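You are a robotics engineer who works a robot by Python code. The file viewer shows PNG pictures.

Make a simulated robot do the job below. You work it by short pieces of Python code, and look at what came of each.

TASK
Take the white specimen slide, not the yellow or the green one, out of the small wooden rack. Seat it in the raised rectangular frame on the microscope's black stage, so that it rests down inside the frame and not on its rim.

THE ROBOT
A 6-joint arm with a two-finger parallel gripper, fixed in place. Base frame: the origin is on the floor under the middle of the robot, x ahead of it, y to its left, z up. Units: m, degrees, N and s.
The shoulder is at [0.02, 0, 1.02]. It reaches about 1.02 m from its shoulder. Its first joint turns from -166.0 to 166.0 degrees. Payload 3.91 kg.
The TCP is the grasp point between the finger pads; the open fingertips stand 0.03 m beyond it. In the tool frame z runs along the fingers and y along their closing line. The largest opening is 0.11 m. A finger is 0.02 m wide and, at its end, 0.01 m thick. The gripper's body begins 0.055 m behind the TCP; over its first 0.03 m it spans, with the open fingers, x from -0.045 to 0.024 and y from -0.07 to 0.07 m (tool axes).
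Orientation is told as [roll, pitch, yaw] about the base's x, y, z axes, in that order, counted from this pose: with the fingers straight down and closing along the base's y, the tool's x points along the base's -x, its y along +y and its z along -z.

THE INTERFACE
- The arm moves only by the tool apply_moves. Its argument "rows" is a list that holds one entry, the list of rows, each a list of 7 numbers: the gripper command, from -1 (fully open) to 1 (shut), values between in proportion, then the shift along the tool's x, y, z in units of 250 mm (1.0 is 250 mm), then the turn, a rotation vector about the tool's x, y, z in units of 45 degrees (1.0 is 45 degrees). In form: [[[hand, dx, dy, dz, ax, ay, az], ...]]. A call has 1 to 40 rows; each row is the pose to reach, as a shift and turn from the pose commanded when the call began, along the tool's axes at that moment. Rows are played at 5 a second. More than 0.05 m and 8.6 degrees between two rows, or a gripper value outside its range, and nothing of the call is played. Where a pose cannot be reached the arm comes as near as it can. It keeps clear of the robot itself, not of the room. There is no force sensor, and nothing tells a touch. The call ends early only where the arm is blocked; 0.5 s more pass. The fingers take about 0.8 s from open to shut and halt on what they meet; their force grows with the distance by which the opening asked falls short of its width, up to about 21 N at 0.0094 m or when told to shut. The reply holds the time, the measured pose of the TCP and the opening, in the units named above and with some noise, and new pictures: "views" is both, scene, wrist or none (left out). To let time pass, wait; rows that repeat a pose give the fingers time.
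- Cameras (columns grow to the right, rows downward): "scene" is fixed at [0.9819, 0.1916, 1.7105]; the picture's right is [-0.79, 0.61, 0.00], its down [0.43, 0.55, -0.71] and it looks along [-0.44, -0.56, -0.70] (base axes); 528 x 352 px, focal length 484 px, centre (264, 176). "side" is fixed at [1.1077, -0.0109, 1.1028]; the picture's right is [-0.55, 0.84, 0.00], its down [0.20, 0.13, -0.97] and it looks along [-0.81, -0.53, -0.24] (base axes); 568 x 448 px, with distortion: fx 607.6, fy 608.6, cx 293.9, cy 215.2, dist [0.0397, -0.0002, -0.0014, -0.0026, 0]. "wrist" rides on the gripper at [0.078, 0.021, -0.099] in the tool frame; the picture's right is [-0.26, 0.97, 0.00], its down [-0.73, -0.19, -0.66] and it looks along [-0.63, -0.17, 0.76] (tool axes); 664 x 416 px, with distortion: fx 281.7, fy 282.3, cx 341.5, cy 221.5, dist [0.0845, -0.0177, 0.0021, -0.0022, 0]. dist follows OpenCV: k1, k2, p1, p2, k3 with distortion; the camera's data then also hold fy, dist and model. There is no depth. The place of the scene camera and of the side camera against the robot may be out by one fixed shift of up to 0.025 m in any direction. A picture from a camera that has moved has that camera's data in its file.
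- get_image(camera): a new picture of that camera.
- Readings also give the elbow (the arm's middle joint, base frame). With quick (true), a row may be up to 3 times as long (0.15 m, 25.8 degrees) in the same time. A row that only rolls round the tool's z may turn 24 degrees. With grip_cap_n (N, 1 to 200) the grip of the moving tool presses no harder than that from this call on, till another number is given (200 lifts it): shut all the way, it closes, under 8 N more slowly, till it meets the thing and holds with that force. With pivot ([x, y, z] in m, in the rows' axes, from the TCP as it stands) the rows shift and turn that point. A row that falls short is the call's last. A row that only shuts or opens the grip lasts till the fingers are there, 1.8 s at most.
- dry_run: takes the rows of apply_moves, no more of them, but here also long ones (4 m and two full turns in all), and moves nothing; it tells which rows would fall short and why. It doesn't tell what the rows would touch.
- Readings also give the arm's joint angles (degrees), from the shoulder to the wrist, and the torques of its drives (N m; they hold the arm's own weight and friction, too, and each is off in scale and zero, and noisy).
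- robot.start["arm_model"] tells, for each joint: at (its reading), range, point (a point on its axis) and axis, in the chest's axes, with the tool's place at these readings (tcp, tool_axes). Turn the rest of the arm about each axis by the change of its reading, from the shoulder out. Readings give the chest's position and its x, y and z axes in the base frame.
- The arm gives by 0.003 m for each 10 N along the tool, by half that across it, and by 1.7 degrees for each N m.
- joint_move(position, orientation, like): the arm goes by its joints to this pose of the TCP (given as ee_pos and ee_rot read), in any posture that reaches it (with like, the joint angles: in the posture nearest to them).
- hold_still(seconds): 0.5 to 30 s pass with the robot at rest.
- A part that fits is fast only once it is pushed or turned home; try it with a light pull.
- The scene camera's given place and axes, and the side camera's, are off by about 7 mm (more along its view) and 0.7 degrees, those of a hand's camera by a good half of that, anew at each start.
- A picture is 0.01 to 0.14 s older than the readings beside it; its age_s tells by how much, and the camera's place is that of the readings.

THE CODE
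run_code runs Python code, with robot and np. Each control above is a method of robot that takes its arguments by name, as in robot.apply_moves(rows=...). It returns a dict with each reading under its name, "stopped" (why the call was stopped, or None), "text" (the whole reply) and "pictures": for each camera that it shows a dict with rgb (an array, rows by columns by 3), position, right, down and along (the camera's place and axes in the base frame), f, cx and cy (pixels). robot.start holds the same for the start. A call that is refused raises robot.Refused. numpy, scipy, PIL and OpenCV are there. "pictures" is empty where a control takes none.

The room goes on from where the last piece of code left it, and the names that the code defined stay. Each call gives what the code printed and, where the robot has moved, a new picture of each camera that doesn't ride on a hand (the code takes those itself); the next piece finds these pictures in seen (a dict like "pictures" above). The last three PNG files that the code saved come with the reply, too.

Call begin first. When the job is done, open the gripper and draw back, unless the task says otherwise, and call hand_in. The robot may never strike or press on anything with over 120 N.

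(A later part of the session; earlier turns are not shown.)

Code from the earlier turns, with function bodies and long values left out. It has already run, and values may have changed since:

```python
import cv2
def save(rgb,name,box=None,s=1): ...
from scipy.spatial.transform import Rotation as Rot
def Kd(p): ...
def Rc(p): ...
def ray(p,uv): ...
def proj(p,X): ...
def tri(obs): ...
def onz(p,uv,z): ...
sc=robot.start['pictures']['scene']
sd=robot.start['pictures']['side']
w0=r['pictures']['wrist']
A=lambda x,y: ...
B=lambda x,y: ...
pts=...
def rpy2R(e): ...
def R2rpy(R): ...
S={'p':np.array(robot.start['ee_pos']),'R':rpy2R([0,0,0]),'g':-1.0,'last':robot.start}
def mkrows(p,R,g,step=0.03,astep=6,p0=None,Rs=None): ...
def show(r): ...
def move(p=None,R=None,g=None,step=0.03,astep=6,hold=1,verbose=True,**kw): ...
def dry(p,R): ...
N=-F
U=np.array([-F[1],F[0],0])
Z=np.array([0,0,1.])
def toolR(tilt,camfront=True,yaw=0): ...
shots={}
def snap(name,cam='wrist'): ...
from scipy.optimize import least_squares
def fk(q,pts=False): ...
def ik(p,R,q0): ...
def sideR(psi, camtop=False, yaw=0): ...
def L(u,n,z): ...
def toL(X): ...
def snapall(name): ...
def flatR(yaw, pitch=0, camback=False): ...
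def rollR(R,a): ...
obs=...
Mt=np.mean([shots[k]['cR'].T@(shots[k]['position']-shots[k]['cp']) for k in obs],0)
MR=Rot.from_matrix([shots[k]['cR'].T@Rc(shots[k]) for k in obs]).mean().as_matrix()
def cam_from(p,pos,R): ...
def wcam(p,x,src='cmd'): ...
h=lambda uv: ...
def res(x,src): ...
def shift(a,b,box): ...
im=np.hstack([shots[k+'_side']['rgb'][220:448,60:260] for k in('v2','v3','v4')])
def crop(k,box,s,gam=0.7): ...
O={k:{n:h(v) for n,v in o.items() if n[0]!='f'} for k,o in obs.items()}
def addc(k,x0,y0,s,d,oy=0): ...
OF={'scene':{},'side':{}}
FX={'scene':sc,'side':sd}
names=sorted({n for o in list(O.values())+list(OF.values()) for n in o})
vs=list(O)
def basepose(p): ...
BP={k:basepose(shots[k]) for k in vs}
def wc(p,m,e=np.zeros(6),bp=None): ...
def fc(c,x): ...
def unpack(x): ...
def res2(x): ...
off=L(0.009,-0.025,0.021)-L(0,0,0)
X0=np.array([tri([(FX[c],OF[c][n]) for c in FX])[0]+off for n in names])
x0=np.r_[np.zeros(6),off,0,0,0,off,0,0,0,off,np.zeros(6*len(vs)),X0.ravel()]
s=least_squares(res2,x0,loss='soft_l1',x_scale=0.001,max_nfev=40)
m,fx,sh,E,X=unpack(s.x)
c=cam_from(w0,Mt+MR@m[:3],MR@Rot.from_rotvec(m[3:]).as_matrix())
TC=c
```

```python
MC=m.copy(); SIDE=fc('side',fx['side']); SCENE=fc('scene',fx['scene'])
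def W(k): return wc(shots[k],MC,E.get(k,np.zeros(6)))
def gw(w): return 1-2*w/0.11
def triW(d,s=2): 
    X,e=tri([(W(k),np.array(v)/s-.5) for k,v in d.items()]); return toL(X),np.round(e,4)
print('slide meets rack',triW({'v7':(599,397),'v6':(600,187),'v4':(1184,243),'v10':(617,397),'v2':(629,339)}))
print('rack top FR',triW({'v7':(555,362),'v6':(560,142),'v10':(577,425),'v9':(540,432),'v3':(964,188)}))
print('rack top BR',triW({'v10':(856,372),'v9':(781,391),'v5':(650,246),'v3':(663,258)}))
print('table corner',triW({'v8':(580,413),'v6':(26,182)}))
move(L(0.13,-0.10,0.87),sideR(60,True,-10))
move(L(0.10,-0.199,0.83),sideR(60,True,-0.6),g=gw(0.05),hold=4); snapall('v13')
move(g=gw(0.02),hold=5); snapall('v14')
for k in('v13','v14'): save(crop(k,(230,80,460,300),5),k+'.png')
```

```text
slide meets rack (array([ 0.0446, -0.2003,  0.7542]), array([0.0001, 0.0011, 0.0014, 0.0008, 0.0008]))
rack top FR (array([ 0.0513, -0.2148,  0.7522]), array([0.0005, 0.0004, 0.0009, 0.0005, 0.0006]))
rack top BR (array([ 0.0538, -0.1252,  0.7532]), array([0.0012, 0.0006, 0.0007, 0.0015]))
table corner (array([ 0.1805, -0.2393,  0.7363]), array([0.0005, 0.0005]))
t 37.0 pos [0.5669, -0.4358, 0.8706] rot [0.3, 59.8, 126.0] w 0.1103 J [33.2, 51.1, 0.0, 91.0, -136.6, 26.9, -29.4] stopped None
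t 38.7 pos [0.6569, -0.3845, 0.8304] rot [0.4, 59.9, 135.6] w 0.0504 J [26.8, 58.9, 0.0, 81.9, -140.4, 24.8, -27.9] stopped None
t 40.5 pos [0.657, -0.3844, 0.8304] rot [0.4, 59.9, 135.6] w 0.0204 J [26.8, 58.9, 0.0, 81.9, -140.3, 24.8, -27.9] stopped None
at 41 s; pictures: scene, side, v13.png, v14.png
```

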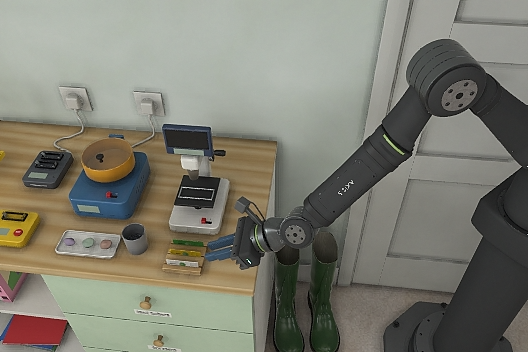

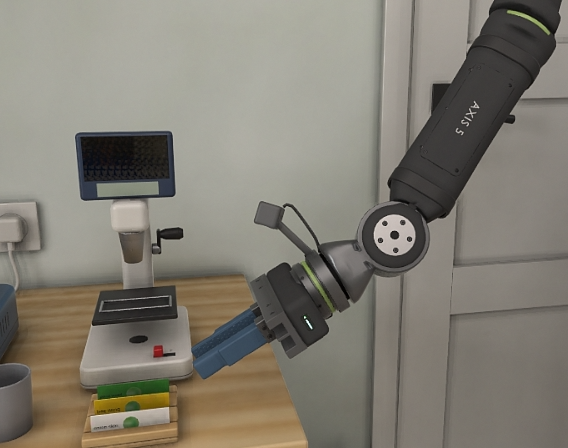

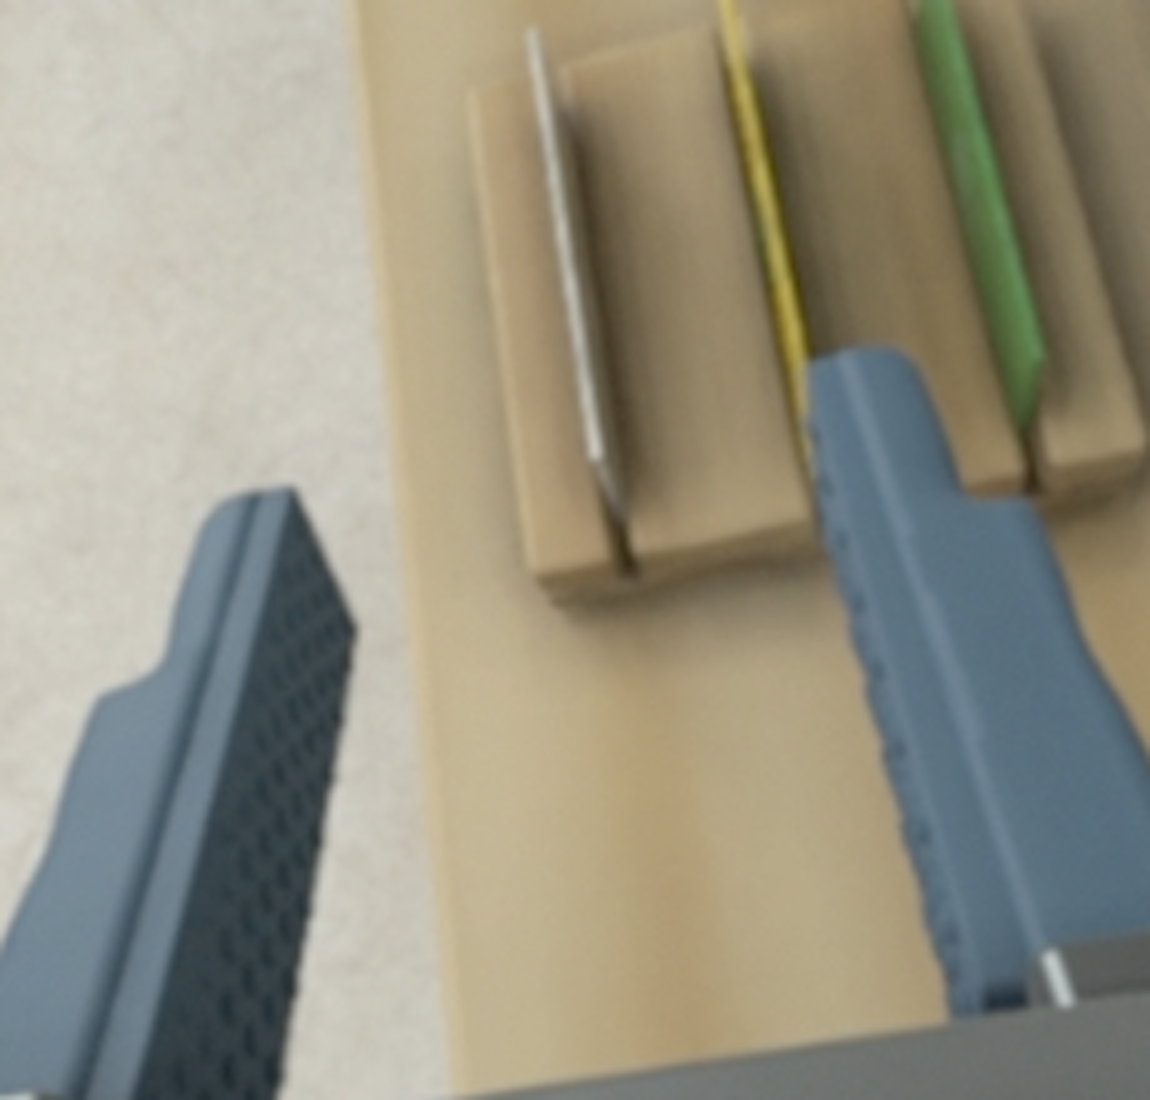

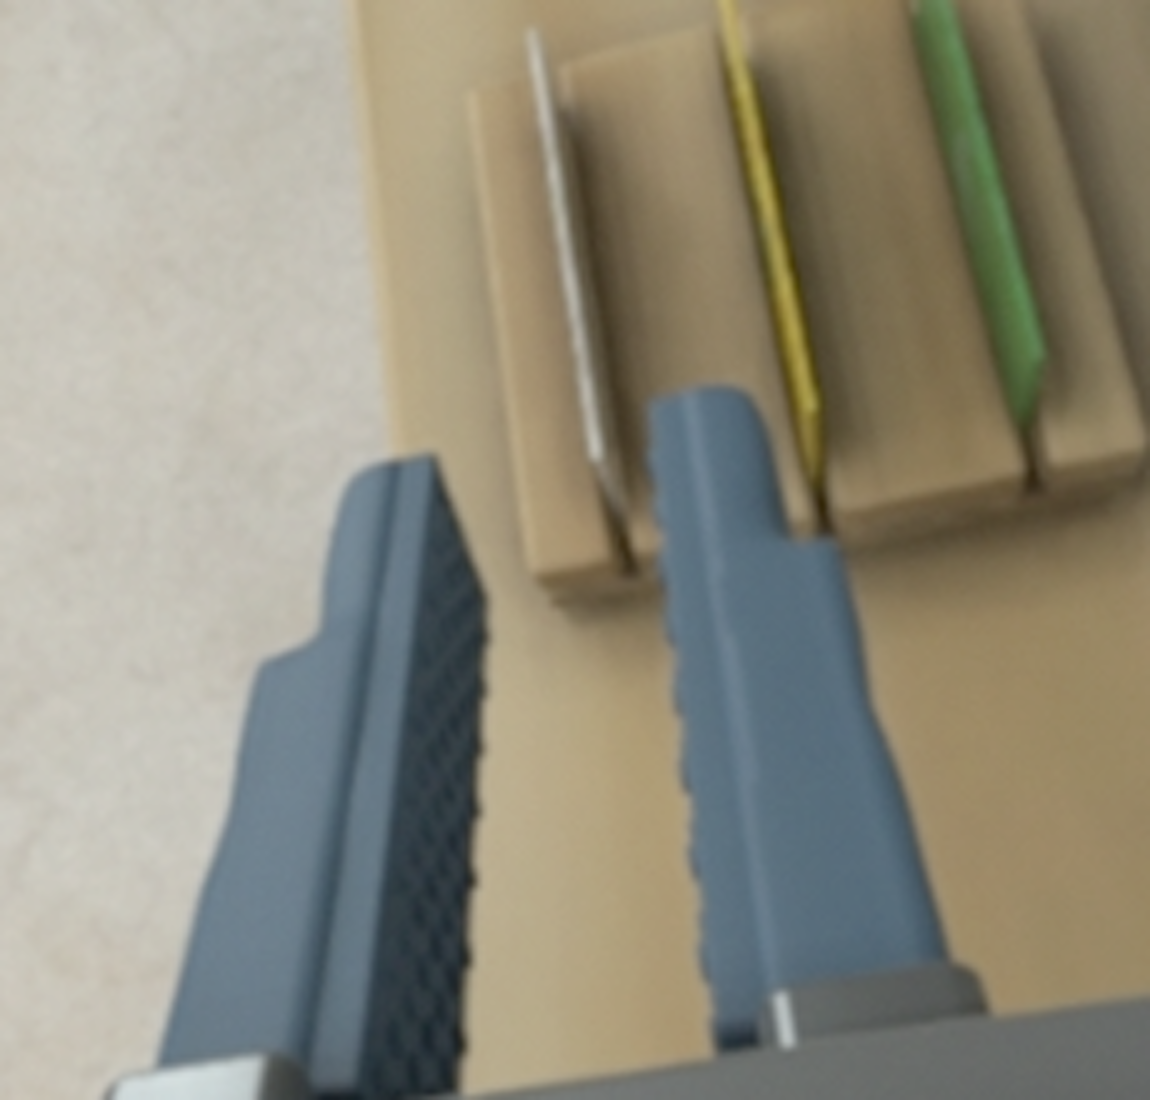

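```python
c5=lambda x,y:np.array([230+x/5-.5,80+y/5-.5])
def tiptri(l,sg):
    ob=[]
    for w,uv in l:
        c=cam_from(TC,TC['position']-np.array([0,sg*w/2,0]),Rc(TC)); ob.append((c,uv))
    return tri(ob)
print('L+',tiptri([(.1103,h((469,380))),(.0504,c5(293,487)),(.0204,c5(433,455))],-1))
print('L-',tiptri([(.1103,h((503,432))),(.0504,c5(357,630)),(.0204,c5(487,597))],-1))
print('R+',tiptri([(.1103,h((912,277))),(.0504,c5(808,363)),(.0204,c5(649,400))],1))
c=W('v14')
print(proj(c,[X['wTR'],X['wTL'],X['yTR'],X['gTR']]),c5(597,459),c5(533,32),c5(812,410),c5(1043,357))
print(toL(onz(c,c5(597,459),0.7718)),toL(onz(c,c5(533,32),0.7713)))
Rp=sideR(60,True,-0.6)
print(ik(L(0.064,-0.2,0.782),Rp,S['last']['joint angles']))
for yaw in(25,30):
  print(ik(L(0.095,-0.01,0.83),flatR(yaw,2,True),[58,75,0,72,-49,-67,-66]),ik(L(0.095,-0.01,0.83),flatR(yaw,2,True),[58,75,0,72,131,67,114]))
```

```text
L+ (array([ 0.0097, -0.0011,  0.0289]), [0.00018015297409001453, 8.61729604196053e-05, 9.983805866859281e-05])
L- (array([-0.0092, -0.0011,  0.0294]), [5.523404958868031e-05, 0.00029942533550040353, 0.000322558173824529])
R+ (array([0.0097, 0.001 , 0.0297]), [0.00044900224380025635, 0.00043028792258160053, 0.0003427387744519349])
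[[349.2371 170.5811]
 [336.0846  85.7517]
 [392.2132 161.4997]
 [436.9046 151.1932]] [348.9 171.3] [336.1  85.9] [391.9 161.5] [438.1 150.9]
[ 0.0447 -0.1999  0.7718] [-0.0309 -0.1987  0.7713]
(array([  27.8,   67.1,    0. ,   73.2, -141.9,   23.8,  -27.1]), 0.0)
(array([ 55.4,  69. ,   0. ,  81. , -41.1, -64.3, -70.8]), 0.0) (array([ 55.4,  69. ,   0. ,  81. , 138.9,  64.3, 109.2]), 0.0)
(array([ 56.8,  69.7,   0. ,  78.8, -48.2, -65.6, -67.1]), 0.0) (array([ 56.8,  69.7,   0. ,  78.8, 131.8,  65.6, 112.9]), 0.0)
at 41 s; pictures: none, as the robot has not moved
```

```python
Pp=L(0.0603,-0.2000,0.780)
move(Pp-Rp[:,2]*0.03,Rp,g=gw(0.012),step=0.015,hold=2); snapall('p0')
c=W('p0'); print(proj(c,[X['wTR'],X['wTL']]))
move(Pp,Rp,step=0.005,hold=2); snapall('p1')
save(np.hstack([crop(k,(270,20,430,260),5) for k in('p0','p1')]),'a.png')
save(crop('p1_side',(70,340,260,448),6),'b.png')
```

```text
t 41.6 pos [0.6685, -0.394, 0.7952] rot [0.4, 60.1, 135.6] w 0.0125 J [27.2, 64.0, 0.0, 77.9, -142.5, 25.6, -25.9] stopped None
[[341.7091 162.2498]
 [326.7407  60.531 ]]
t 43.4 pos [0.6877, -0.4113, 0.78] rot [0.3, 60.0, 135.6] w 0.0125 J [27.9, 67.6, 0.0, 72.2, -141.0, 23.6, -28.2] stopped None
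at 43 s; pictures: scene, side, a.png, b.png
```

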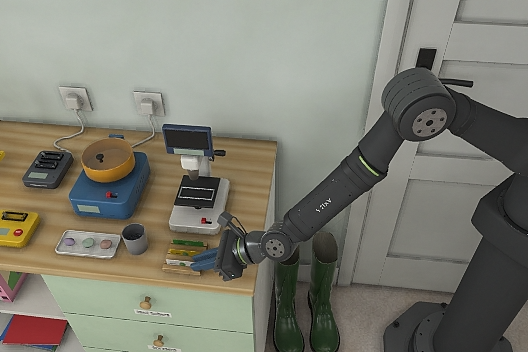

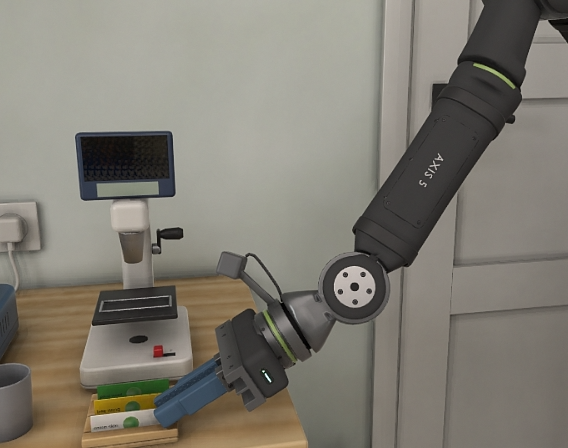

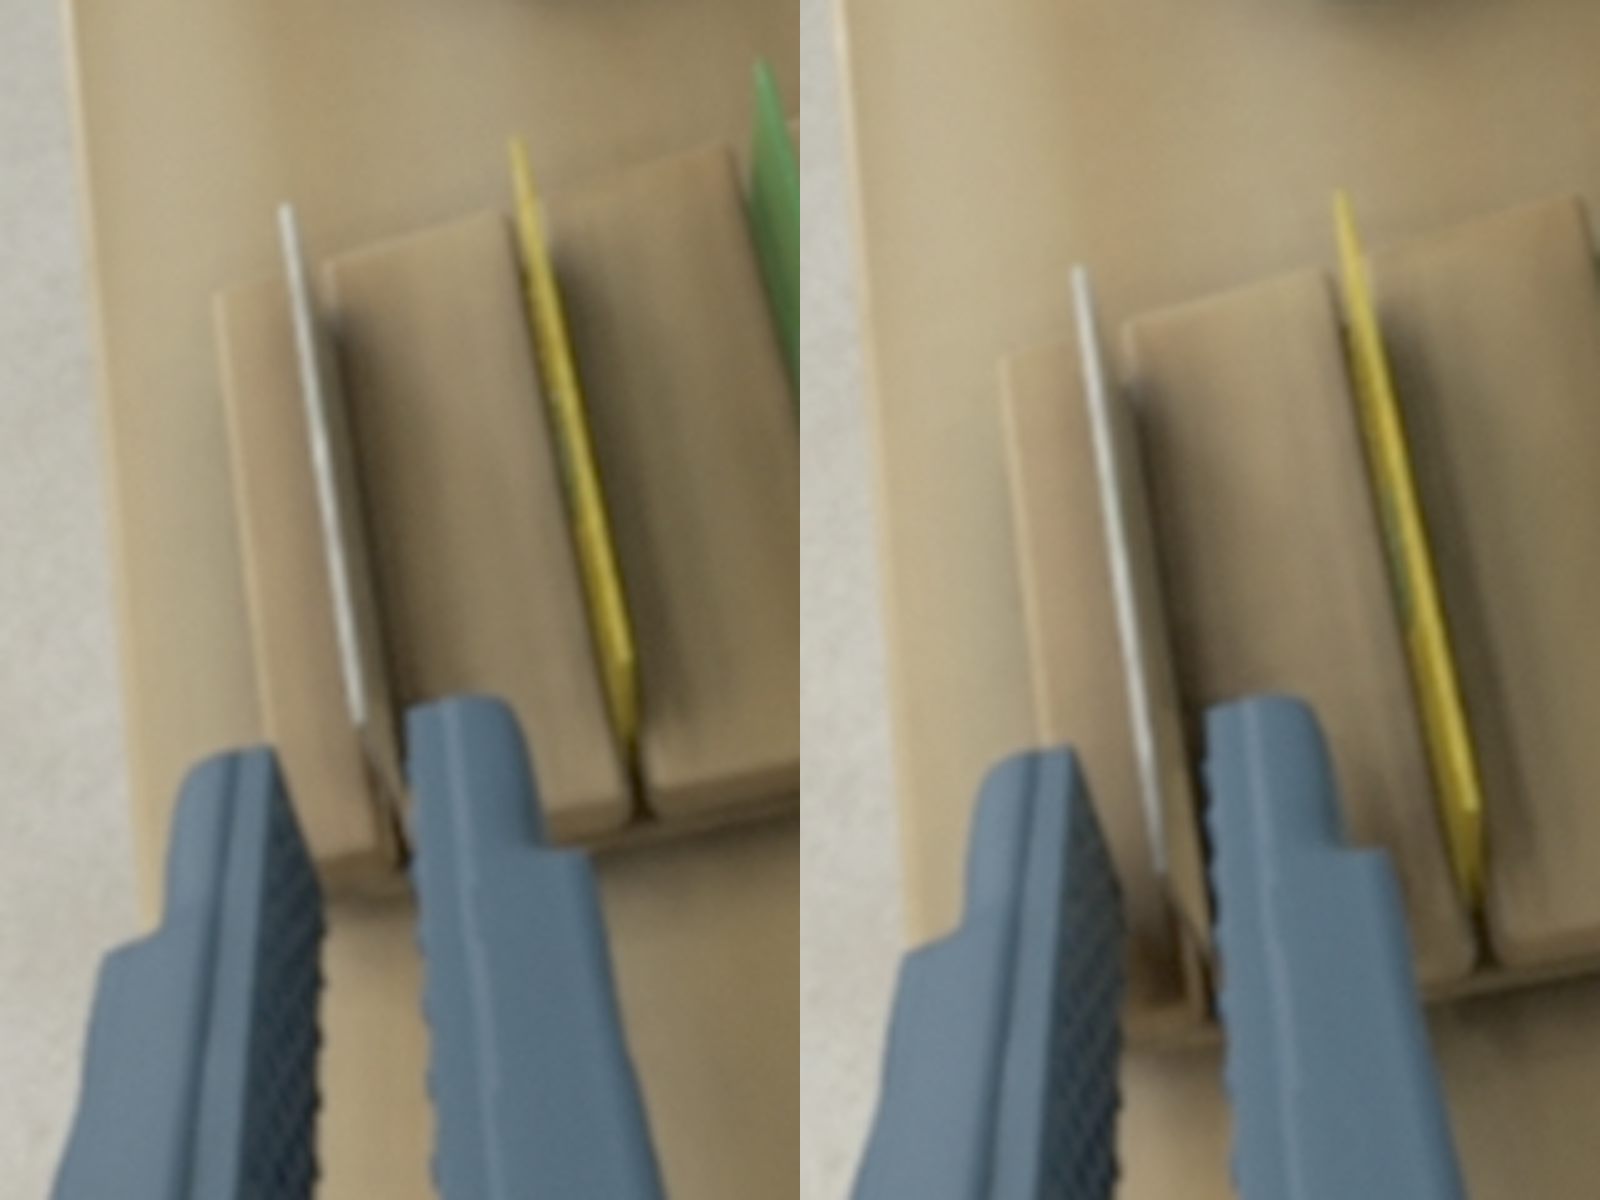

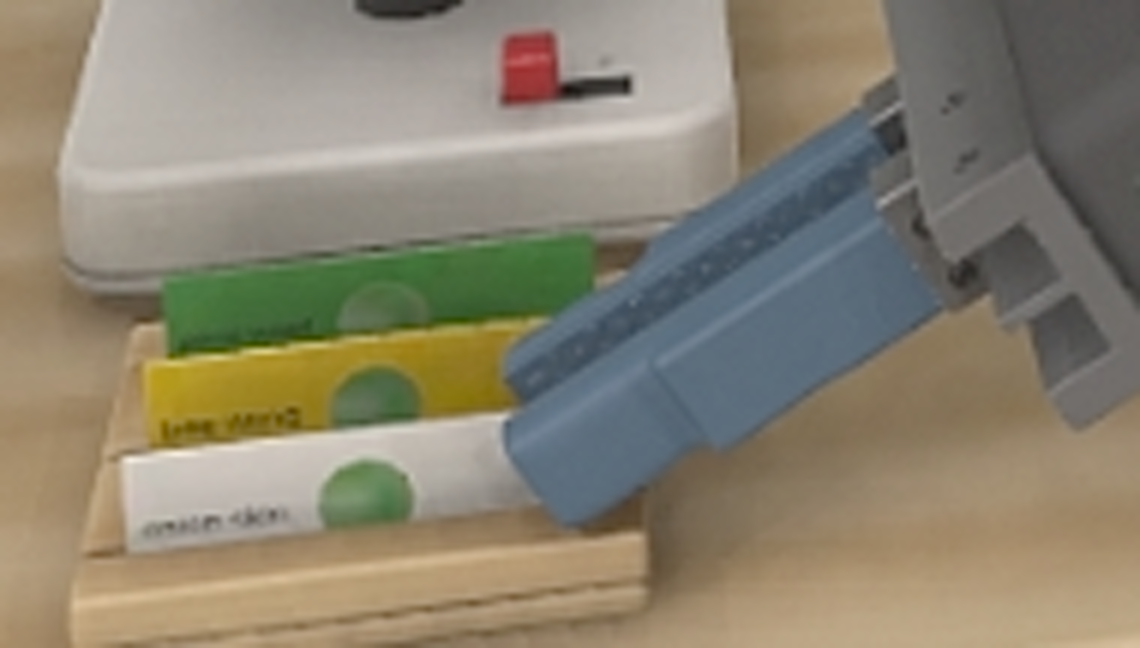

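```python
def toT(Xw): return S['R'].T@(np.array(Xw)-S['p'])
cc=lambda x,y:np.array([270+(x-800)/5-.5,20+y/5-.5])
for nm,uv in(('wTR',cc(1161,873)),('wTL',cc(1078,266))):
    d=np.linalg.norm(toT(X[nm])-TC['position']); o,v=ray(TC,uv); print(nm,o+v*d,toT(X[nm]))
move(g=gw(0.006),hold=3)
move(g=1,hold=5); snapall('p2')
save(np.hstack([crop(k,(270,20,430,260),5) for k in('p1','p2')]),'a.png')
save(crop('p2_side',(70,340,260,448),6),'b.png')
```

```text
wTR [ 0.0006 -0.0005  0.0174] [0.001  0.0003 0.0178]
wTL [ 0.0384 -0.0001  0.0834] [0.0381 0.0003 0.0834]
t 44.8 pos [0.6876, -0.4113, 0.7801] rot [0.3, 60.0, 135.6] w 0.0065 J [27.9, 67.6, 0.0, 72.2, -141.0, 23.6, -28.1] stopped None
t 46.6 pos [0.6877, -0.4113, 0.7801] rot [0.3, 60.0, 135.6] w 0.0001 J [27.9, 67.6, 0.0, 72.2, -141.0, 23.6, -28.2] stopped None
at 47 s; pictures: scene, side, a.png, b.png
```

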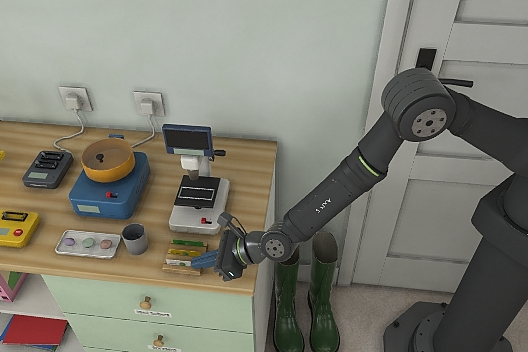

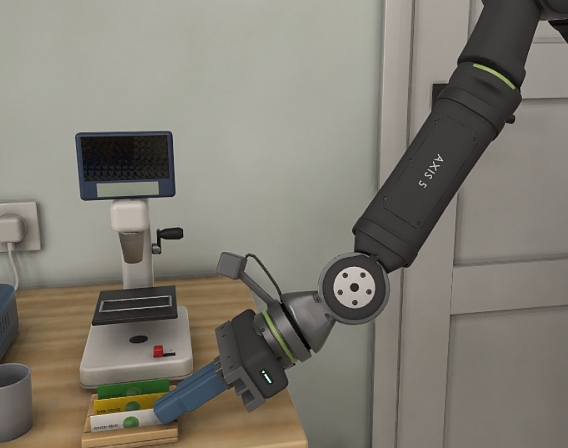

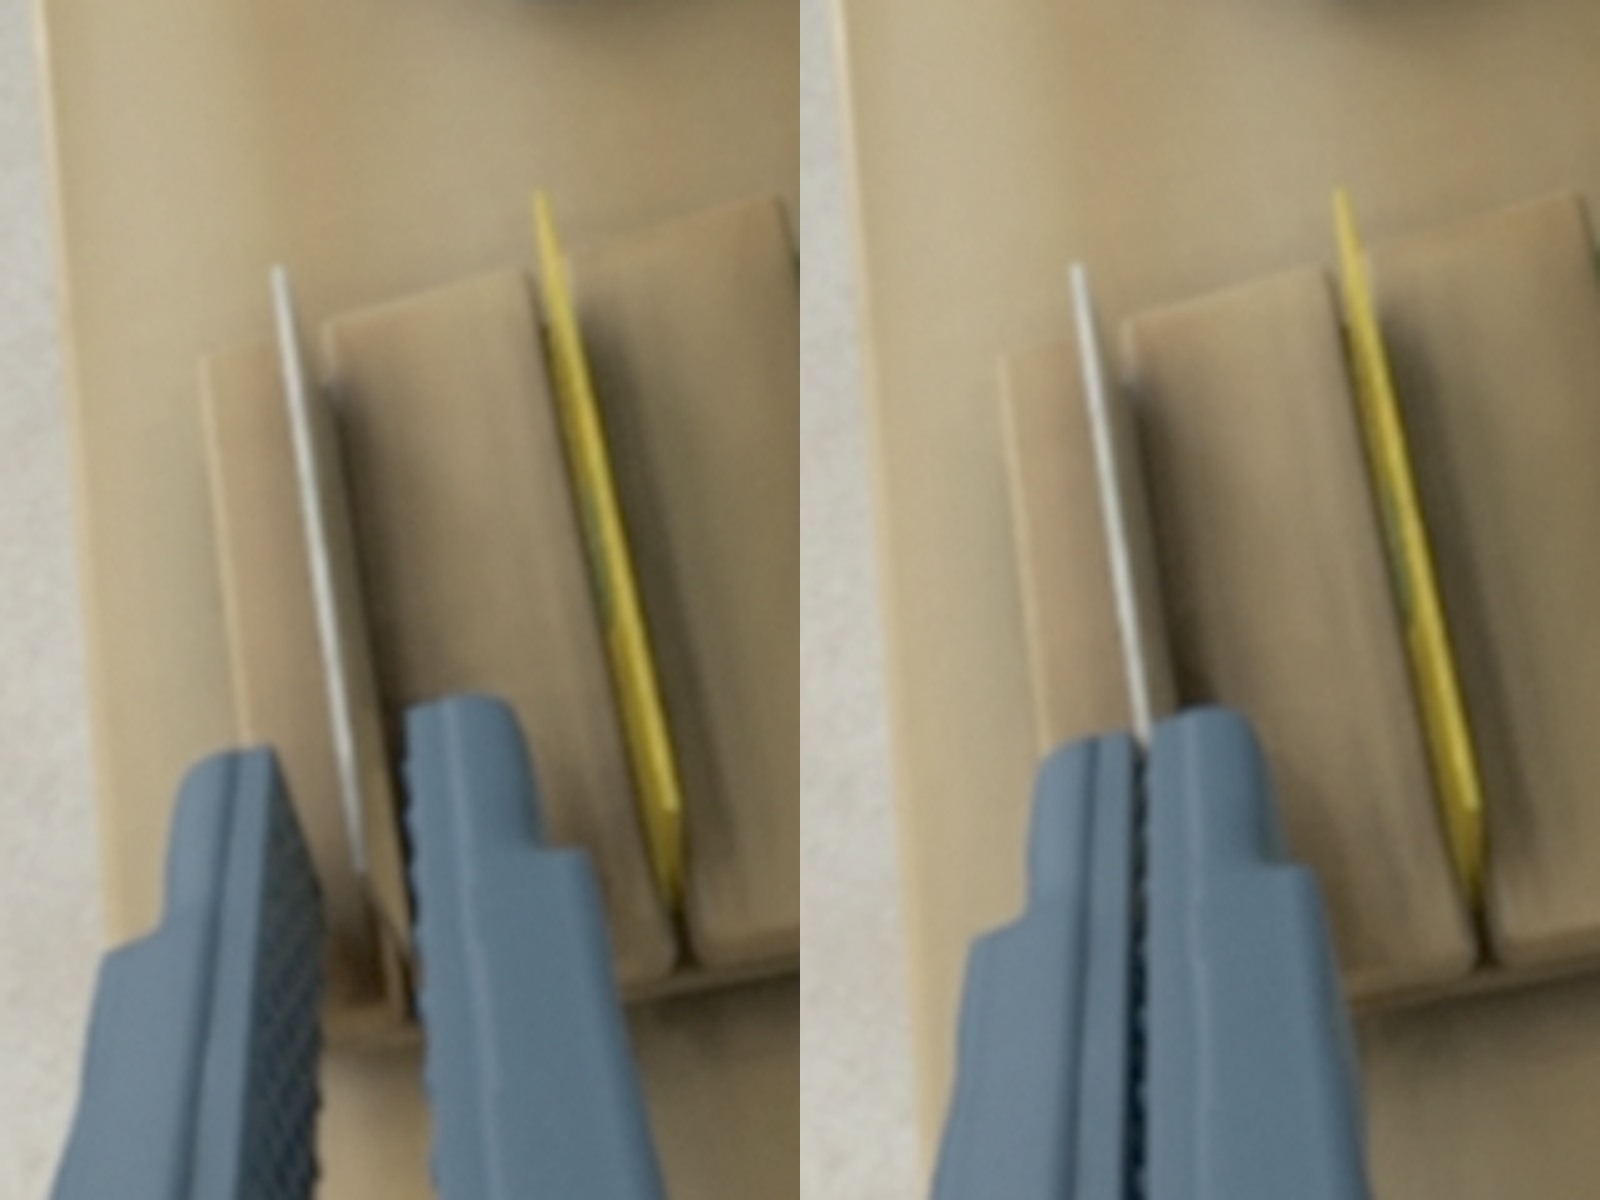

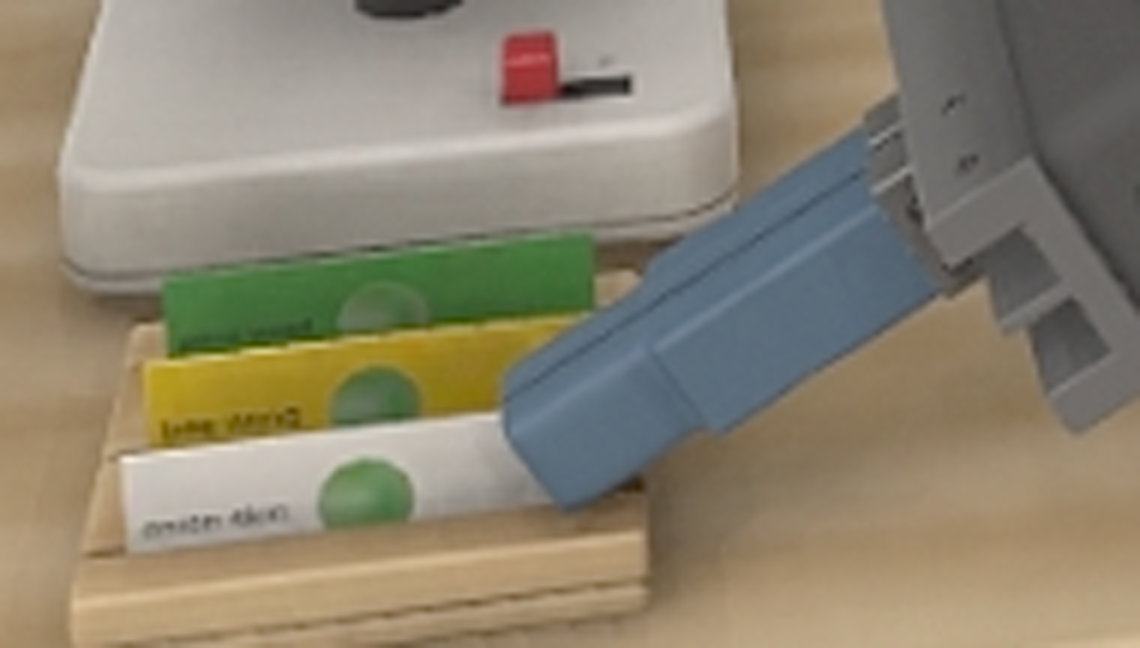

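```python
move(Pp+Z*0.006,step=0.002,hold=2); snapall('p3')
print(shift(shots['p2_side'],shots['p3_side'],(78,432,150,448)))
move(Pp+Z*0.035,step=0.004,hold=2); snapall('p4')
save(np.hstack([crop(k,(270,20,430,260),5) for k in('p3','p4')]),'a.png')
save(crop('p4_side',(70,330,260,448),6),'b.png')
```

```text
t 47.9 pos [0.6869, -0.4112, 0.7855] rot [0.3, 60.0, 135.6] w 0.0001 J [27.9, 66.9, 0.0, 72.5, -140.4, 23.3, -28.8] stopped None
[0.01 0.09 0.99]
t 50.1 pos [0.6865, -0.4112, 0.8154] rot [0.3, 60.0, 135.6] w 0.0001 J [27.9, 63.7, 0.0, 73.7, -137.2, 21.8, -32.3] stopped None
at 50 s; pictures: scene, side, a.png, b.png
```

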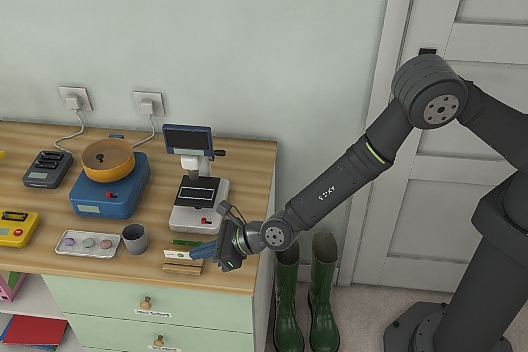

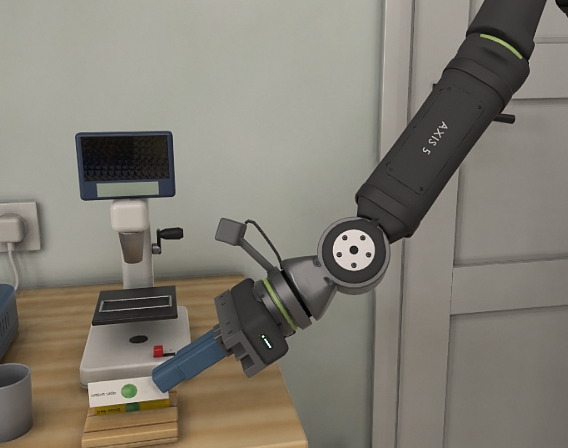

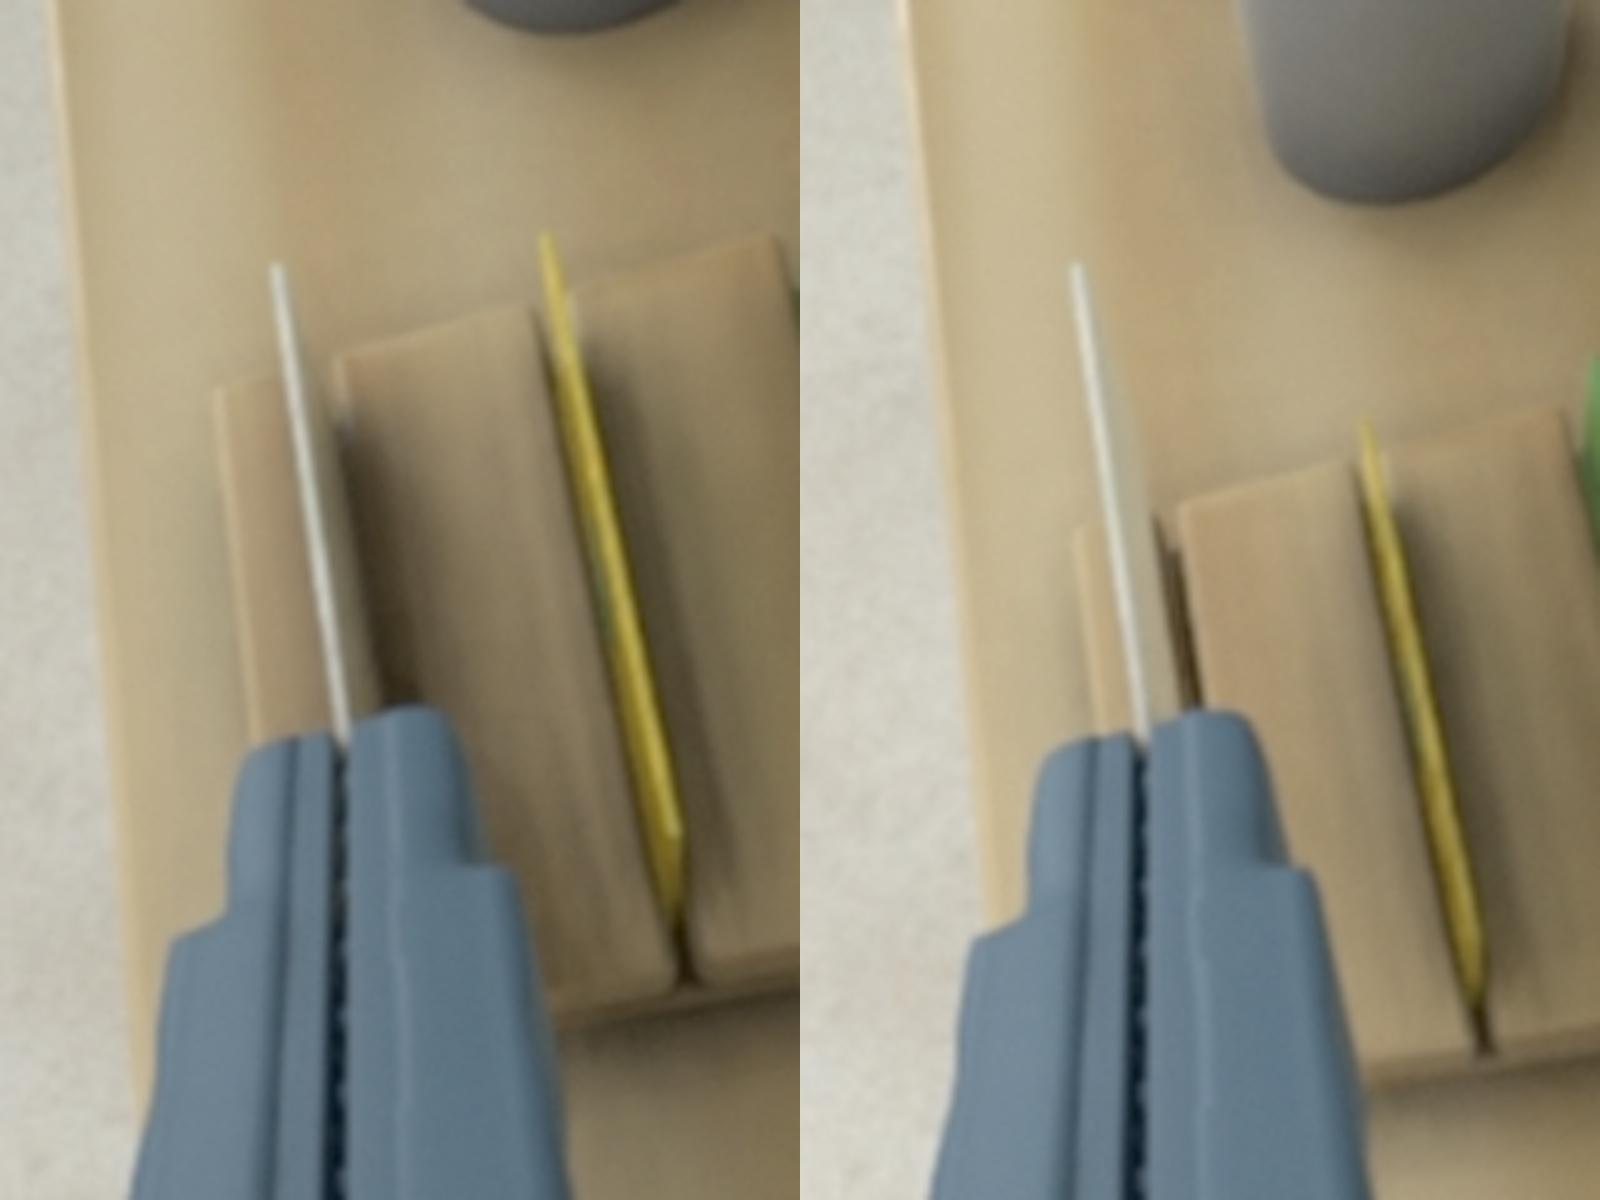

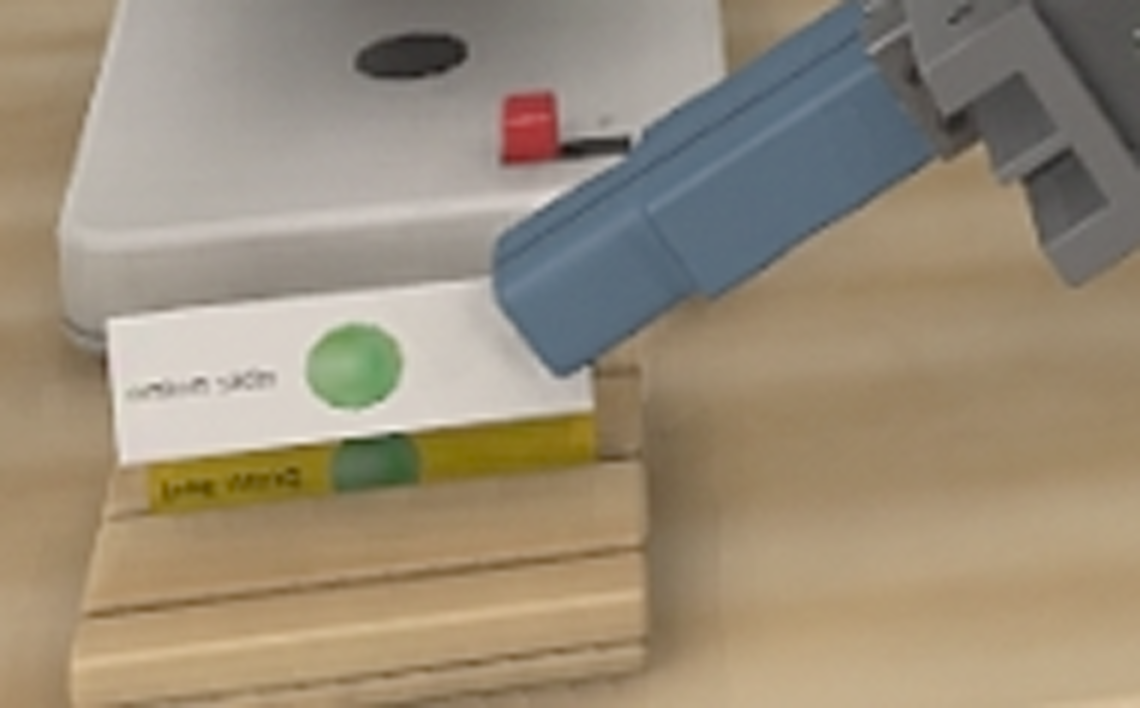

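```python
def onplane(c,uv,p0,nn):
    o,v=ray(c,uv); return o+v*((p0-o)@nn)/(v@nn)
Qy=Rot.from_euler('z',-0.6,degrees=True).as_matrix(); U2=Qy@U; N2=Qy@N
for nm,uv in dict(TL=(107,320),BL=(120,467),BR=(594,412)).items():
    print(nm,toL(onplane(SIDE,np.array([70,330])+np.array(uv)/6-.5,S['p'],N2)))
print(toL(X['wTL']+Z*.035),toL(X['wTR']+Z*.035))
# slide in tool frame: axes (long toward near end, toward former top edge, print normal)
SA=Rp.T@np.array([U2,Z,-N2]).T
SCt=Rp.T@((X['wTL']+X['wTR'])/2-Z*0.0128-Pp); SCt[1]=0
print(SA,SCt,np.linalg.det(SA))
def slidepose(center,pitch,yaw=0,roll=0):
    Q=Rot.from_euler('z',yaw,degrees=True).as_matrix(); t=np.radians(pitch)
    a=Q@U2*np.cos(t)+Z*np.sin(t); b=Q@N2
    Rw=np.array([a,b,np.cross(a,b)]).T@Rot.from_euler('x',roll,degrees=True).as_matrix(); R=Rw@SA.T
    return center-R@SCt,R
move(L(0.12,-0.20,0.90),step=0.02)
move(L(0.24,-0.18,0.98),step=0.02)
pf,Rf=slidepose(L(0.19,-0.16,0.98),4)
q1,e=ik(pf,Rf,[50,50,0,90,-48,-65,-67]); print(toL(pf),q1,e)
q0=np.array(S['last']['joint angles'])
for t in np.linspace(0,1,9):
    p,R=fk(q0+(q1-q0)*t); print(toL(p),toL(p+R@SCt))
```

```text
TL [-0.0313 -0.199   0.8071]
BL [-0.031  -0.199   0.7808]
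BR [ 0.0446 -0.1998  0.7812]
[-0.031  -0.1987  0.8063] [ 0.0444 -0.1995  0.807 ]
[[-0.5    0.866 -0.   ]
 [-0.     0.    -1.   ]
 [-0.866 -0.5   -0.   ]] [0.0085 0.     0.057 ] 0.9999999999999996
t 51.7 pos [0.6439, -0.3688, 0.9008] rot [0.3, 60.1, 135.7] w 0.0001 J [26.1, 49.8, 0.0, 86.9, -132.6, 22.1, -35.8] stopped None
t 53.7 pos [0.5428, -0.3006, 0.9818] rot [0.4, 60.1, 135.6] w 0.0001 J [23.8, 30.3, 0.0, 107.2, -129.8, 23.8, -37.1] stopped None
[ 0.2437 -0.1394  0.9837] [ 43.1  39.3   0.  112.8 -32.6 -62.4 -73.4] 0.0
[ 0.2404 -0.1803  0.9802] [ 0.1868 -0.1796  0.9591]
[ 0.2627 -0.1703  0.9337] [ 0.2147 -0.1707  0.9017]
[ 0.2848 -0.1733  0.9017] [ 0.2428 -0.1785  0.8626]
[ 0.3005 -0.1847  0.8859] [ 0.2628 -0.197   0.8441]
[ 0.3056 -0.1976  0.8857] [ 0.2693 -0.2177  0.8457]
[ 0.299  -0.2049  0.8992] [ 0.2609 -0.2312  0.8649]
[ 0.2829 -0.2     0.9228] [ 0.2403 -0.2291  0.8973]
[ 0.2623 -0.1787  0.9525] [ 0.2139 -0.206   0.9375]
[ 0.2438 -0.1398  0.9841] [ 0.1901 -0.1604  0.9804]
at 54 s; pictures: scene, side
```

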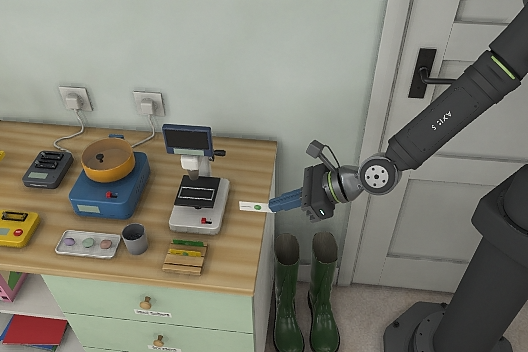

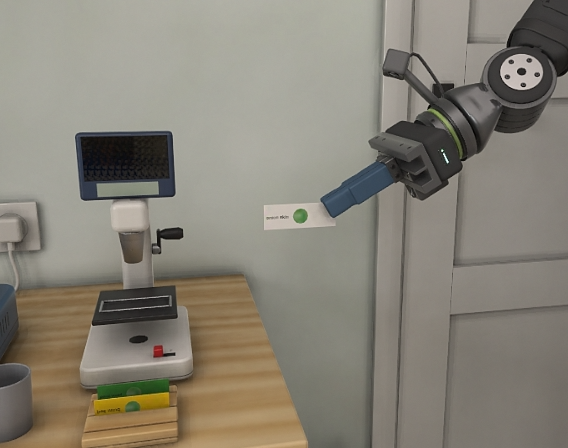

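```python
def jmove(p,R,like):
    r=robot.joint_move(position=[float(v) for v in p],orientation=[float(v) for v in R2rpy(R)],like=[float(v) for v in like])
    S.update(p=np.array(p),R=R.copy(),last=r); show(r); print(r['text'][:400]); return r
try:
    jmove(pf,Rf,q1)
except robot.Refused as e: print('refused',e)
snapall('f0'); save(shots['f0']['rgb'],'w.png',s=2)
```

```text
refused it found no way there; nothing moved
at 54 s; pictures: scene, side, w.png
```

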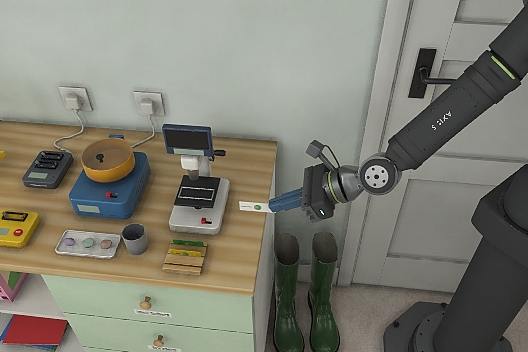

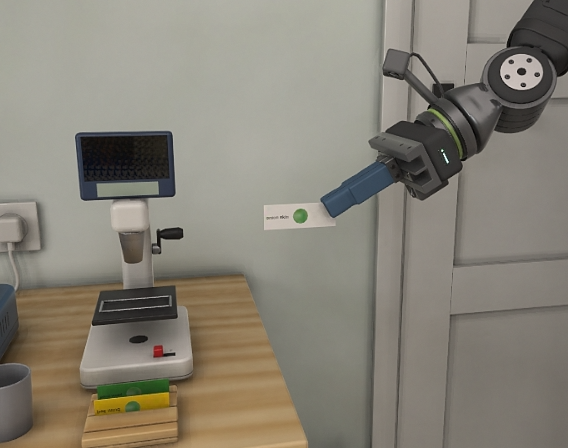

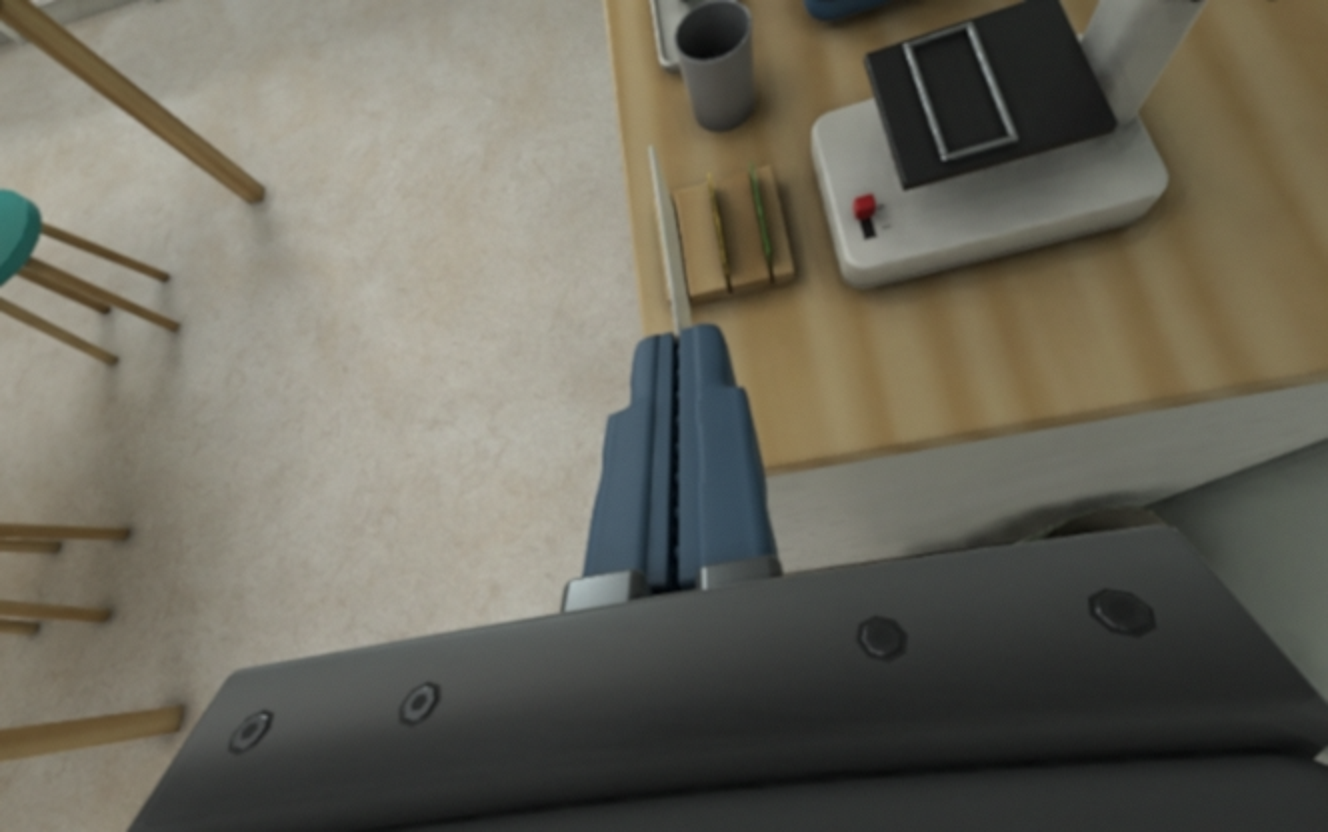

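```python
for t in (0.42,0.7):
    qm=q0+(q1-q0)*t; p,R=fk(qm); print(qm)
    jmove(p,R,qm)
jmove(pf,Rf,q1)
snapall('f0'); save(shots['f0']['rgb'],'w.png',s=2)
```

```text
[ 31.906  34.08    0.    109.552 -88.976 -12.404 -52.346]
Traceback (most recent call last):
  File "code22", line 4, in <module>
    jmove(p,R,qm)
    ~~~~~^^^^^^^^
  File "code21", line 3, in jmove
    r=robot.joint_move(position=[float(v) for v in p],orientation=[float(v) for v in R2rpy(R)],like=[float(v) for v in like])
Refused: it found no way there; nothing moved
at 54 s; pictures: scene, side
```

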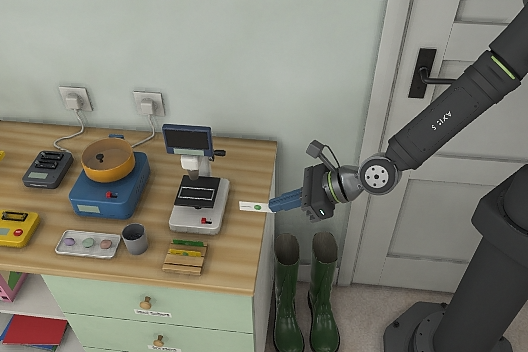

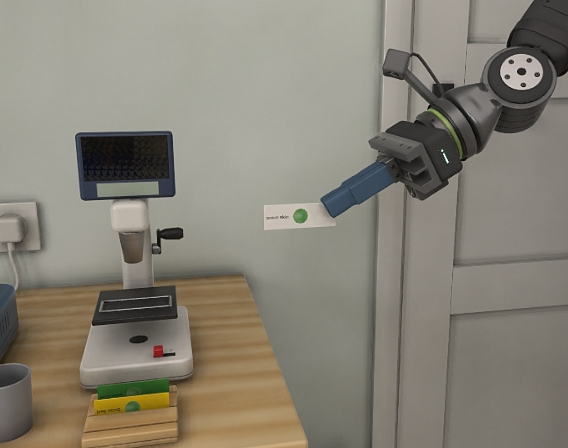

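```python
print(R2rpy(R),p,R2rpy(Rf),pf)
def pathrows(poses,g=None):
    g=S['g'] if g is None else g
    return [[float(g)]+list(map(float,S['R'].T@(p-S['p'])/0.25))+list(map(float,Rot.from_matrix(S['R'].T@R).as_rotvec(degrees=True)/45)) for p,R in poses]
poses=[fk(q0+(q1-q0)*t) for t in np.linspace(0,1,37)[1:]]+[(pf,Rf)]
rr=robot.dry_run(rows=[pathrows(poses)]); print(rr)
dry(pf,Rf)
```

```text
[-32.9034  20.9498 107.2631] [ 0.5042 -0.2497  0.8841] [-86.5345  -1.9988  75.3395] [ 0.5125 -0.3274  0.9837]
{'stopped': None, 'text': 'every row is in reach', 'every row is in reach': '', 'pictures': {}}
would fall short: row 3, 4, 5, 6, 7, 8, 9, 10, 11, 12 (row 3: joint 4 at its end (1 is at the shoulder); short by 0.003 m and 4.0 degrees; another posture of the arm reaches the last pose)
at 54 s; pictures: scene, side
```

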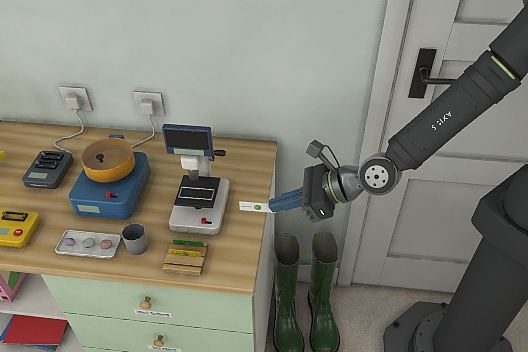

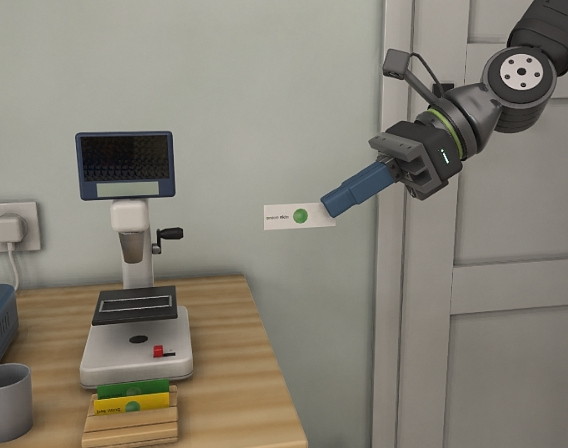

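```python
def play(poses,g=None,hold=2,**kw):
    rows=pathrows(poses,g); rows+=[rows[-1]]*hold
    r=robot.apply_moves(rows=[rows],**kw); show(r)
    S.update(p=np.array(poses[-1][0]),R=poses[-1][1].copy(),last=r,g=S['g'] if g is None else g)
    if r['stopped']:
        print(r['text']); raise RuntimeError('stopped')
    return r
play(poses)
print(pf,R2rpy(Rf))
snapall('f0'); save(shots['f0']['rgb'],'w.png',s=2)
```

```text
t 61.6 pos [0.5122, -0.3273, 0.9846] rot [-86.7, -2.1, 75.5] w 0.0001 J [43.3, 39.4, 0.0, 112.9, -32.7, -62.8, -73.3] stopped None
[ 0.5125 -0.3274  0.9837] [-86.5345  -1.9988  75.3395]
at 62 s; pictures: scene, side, w.png
```

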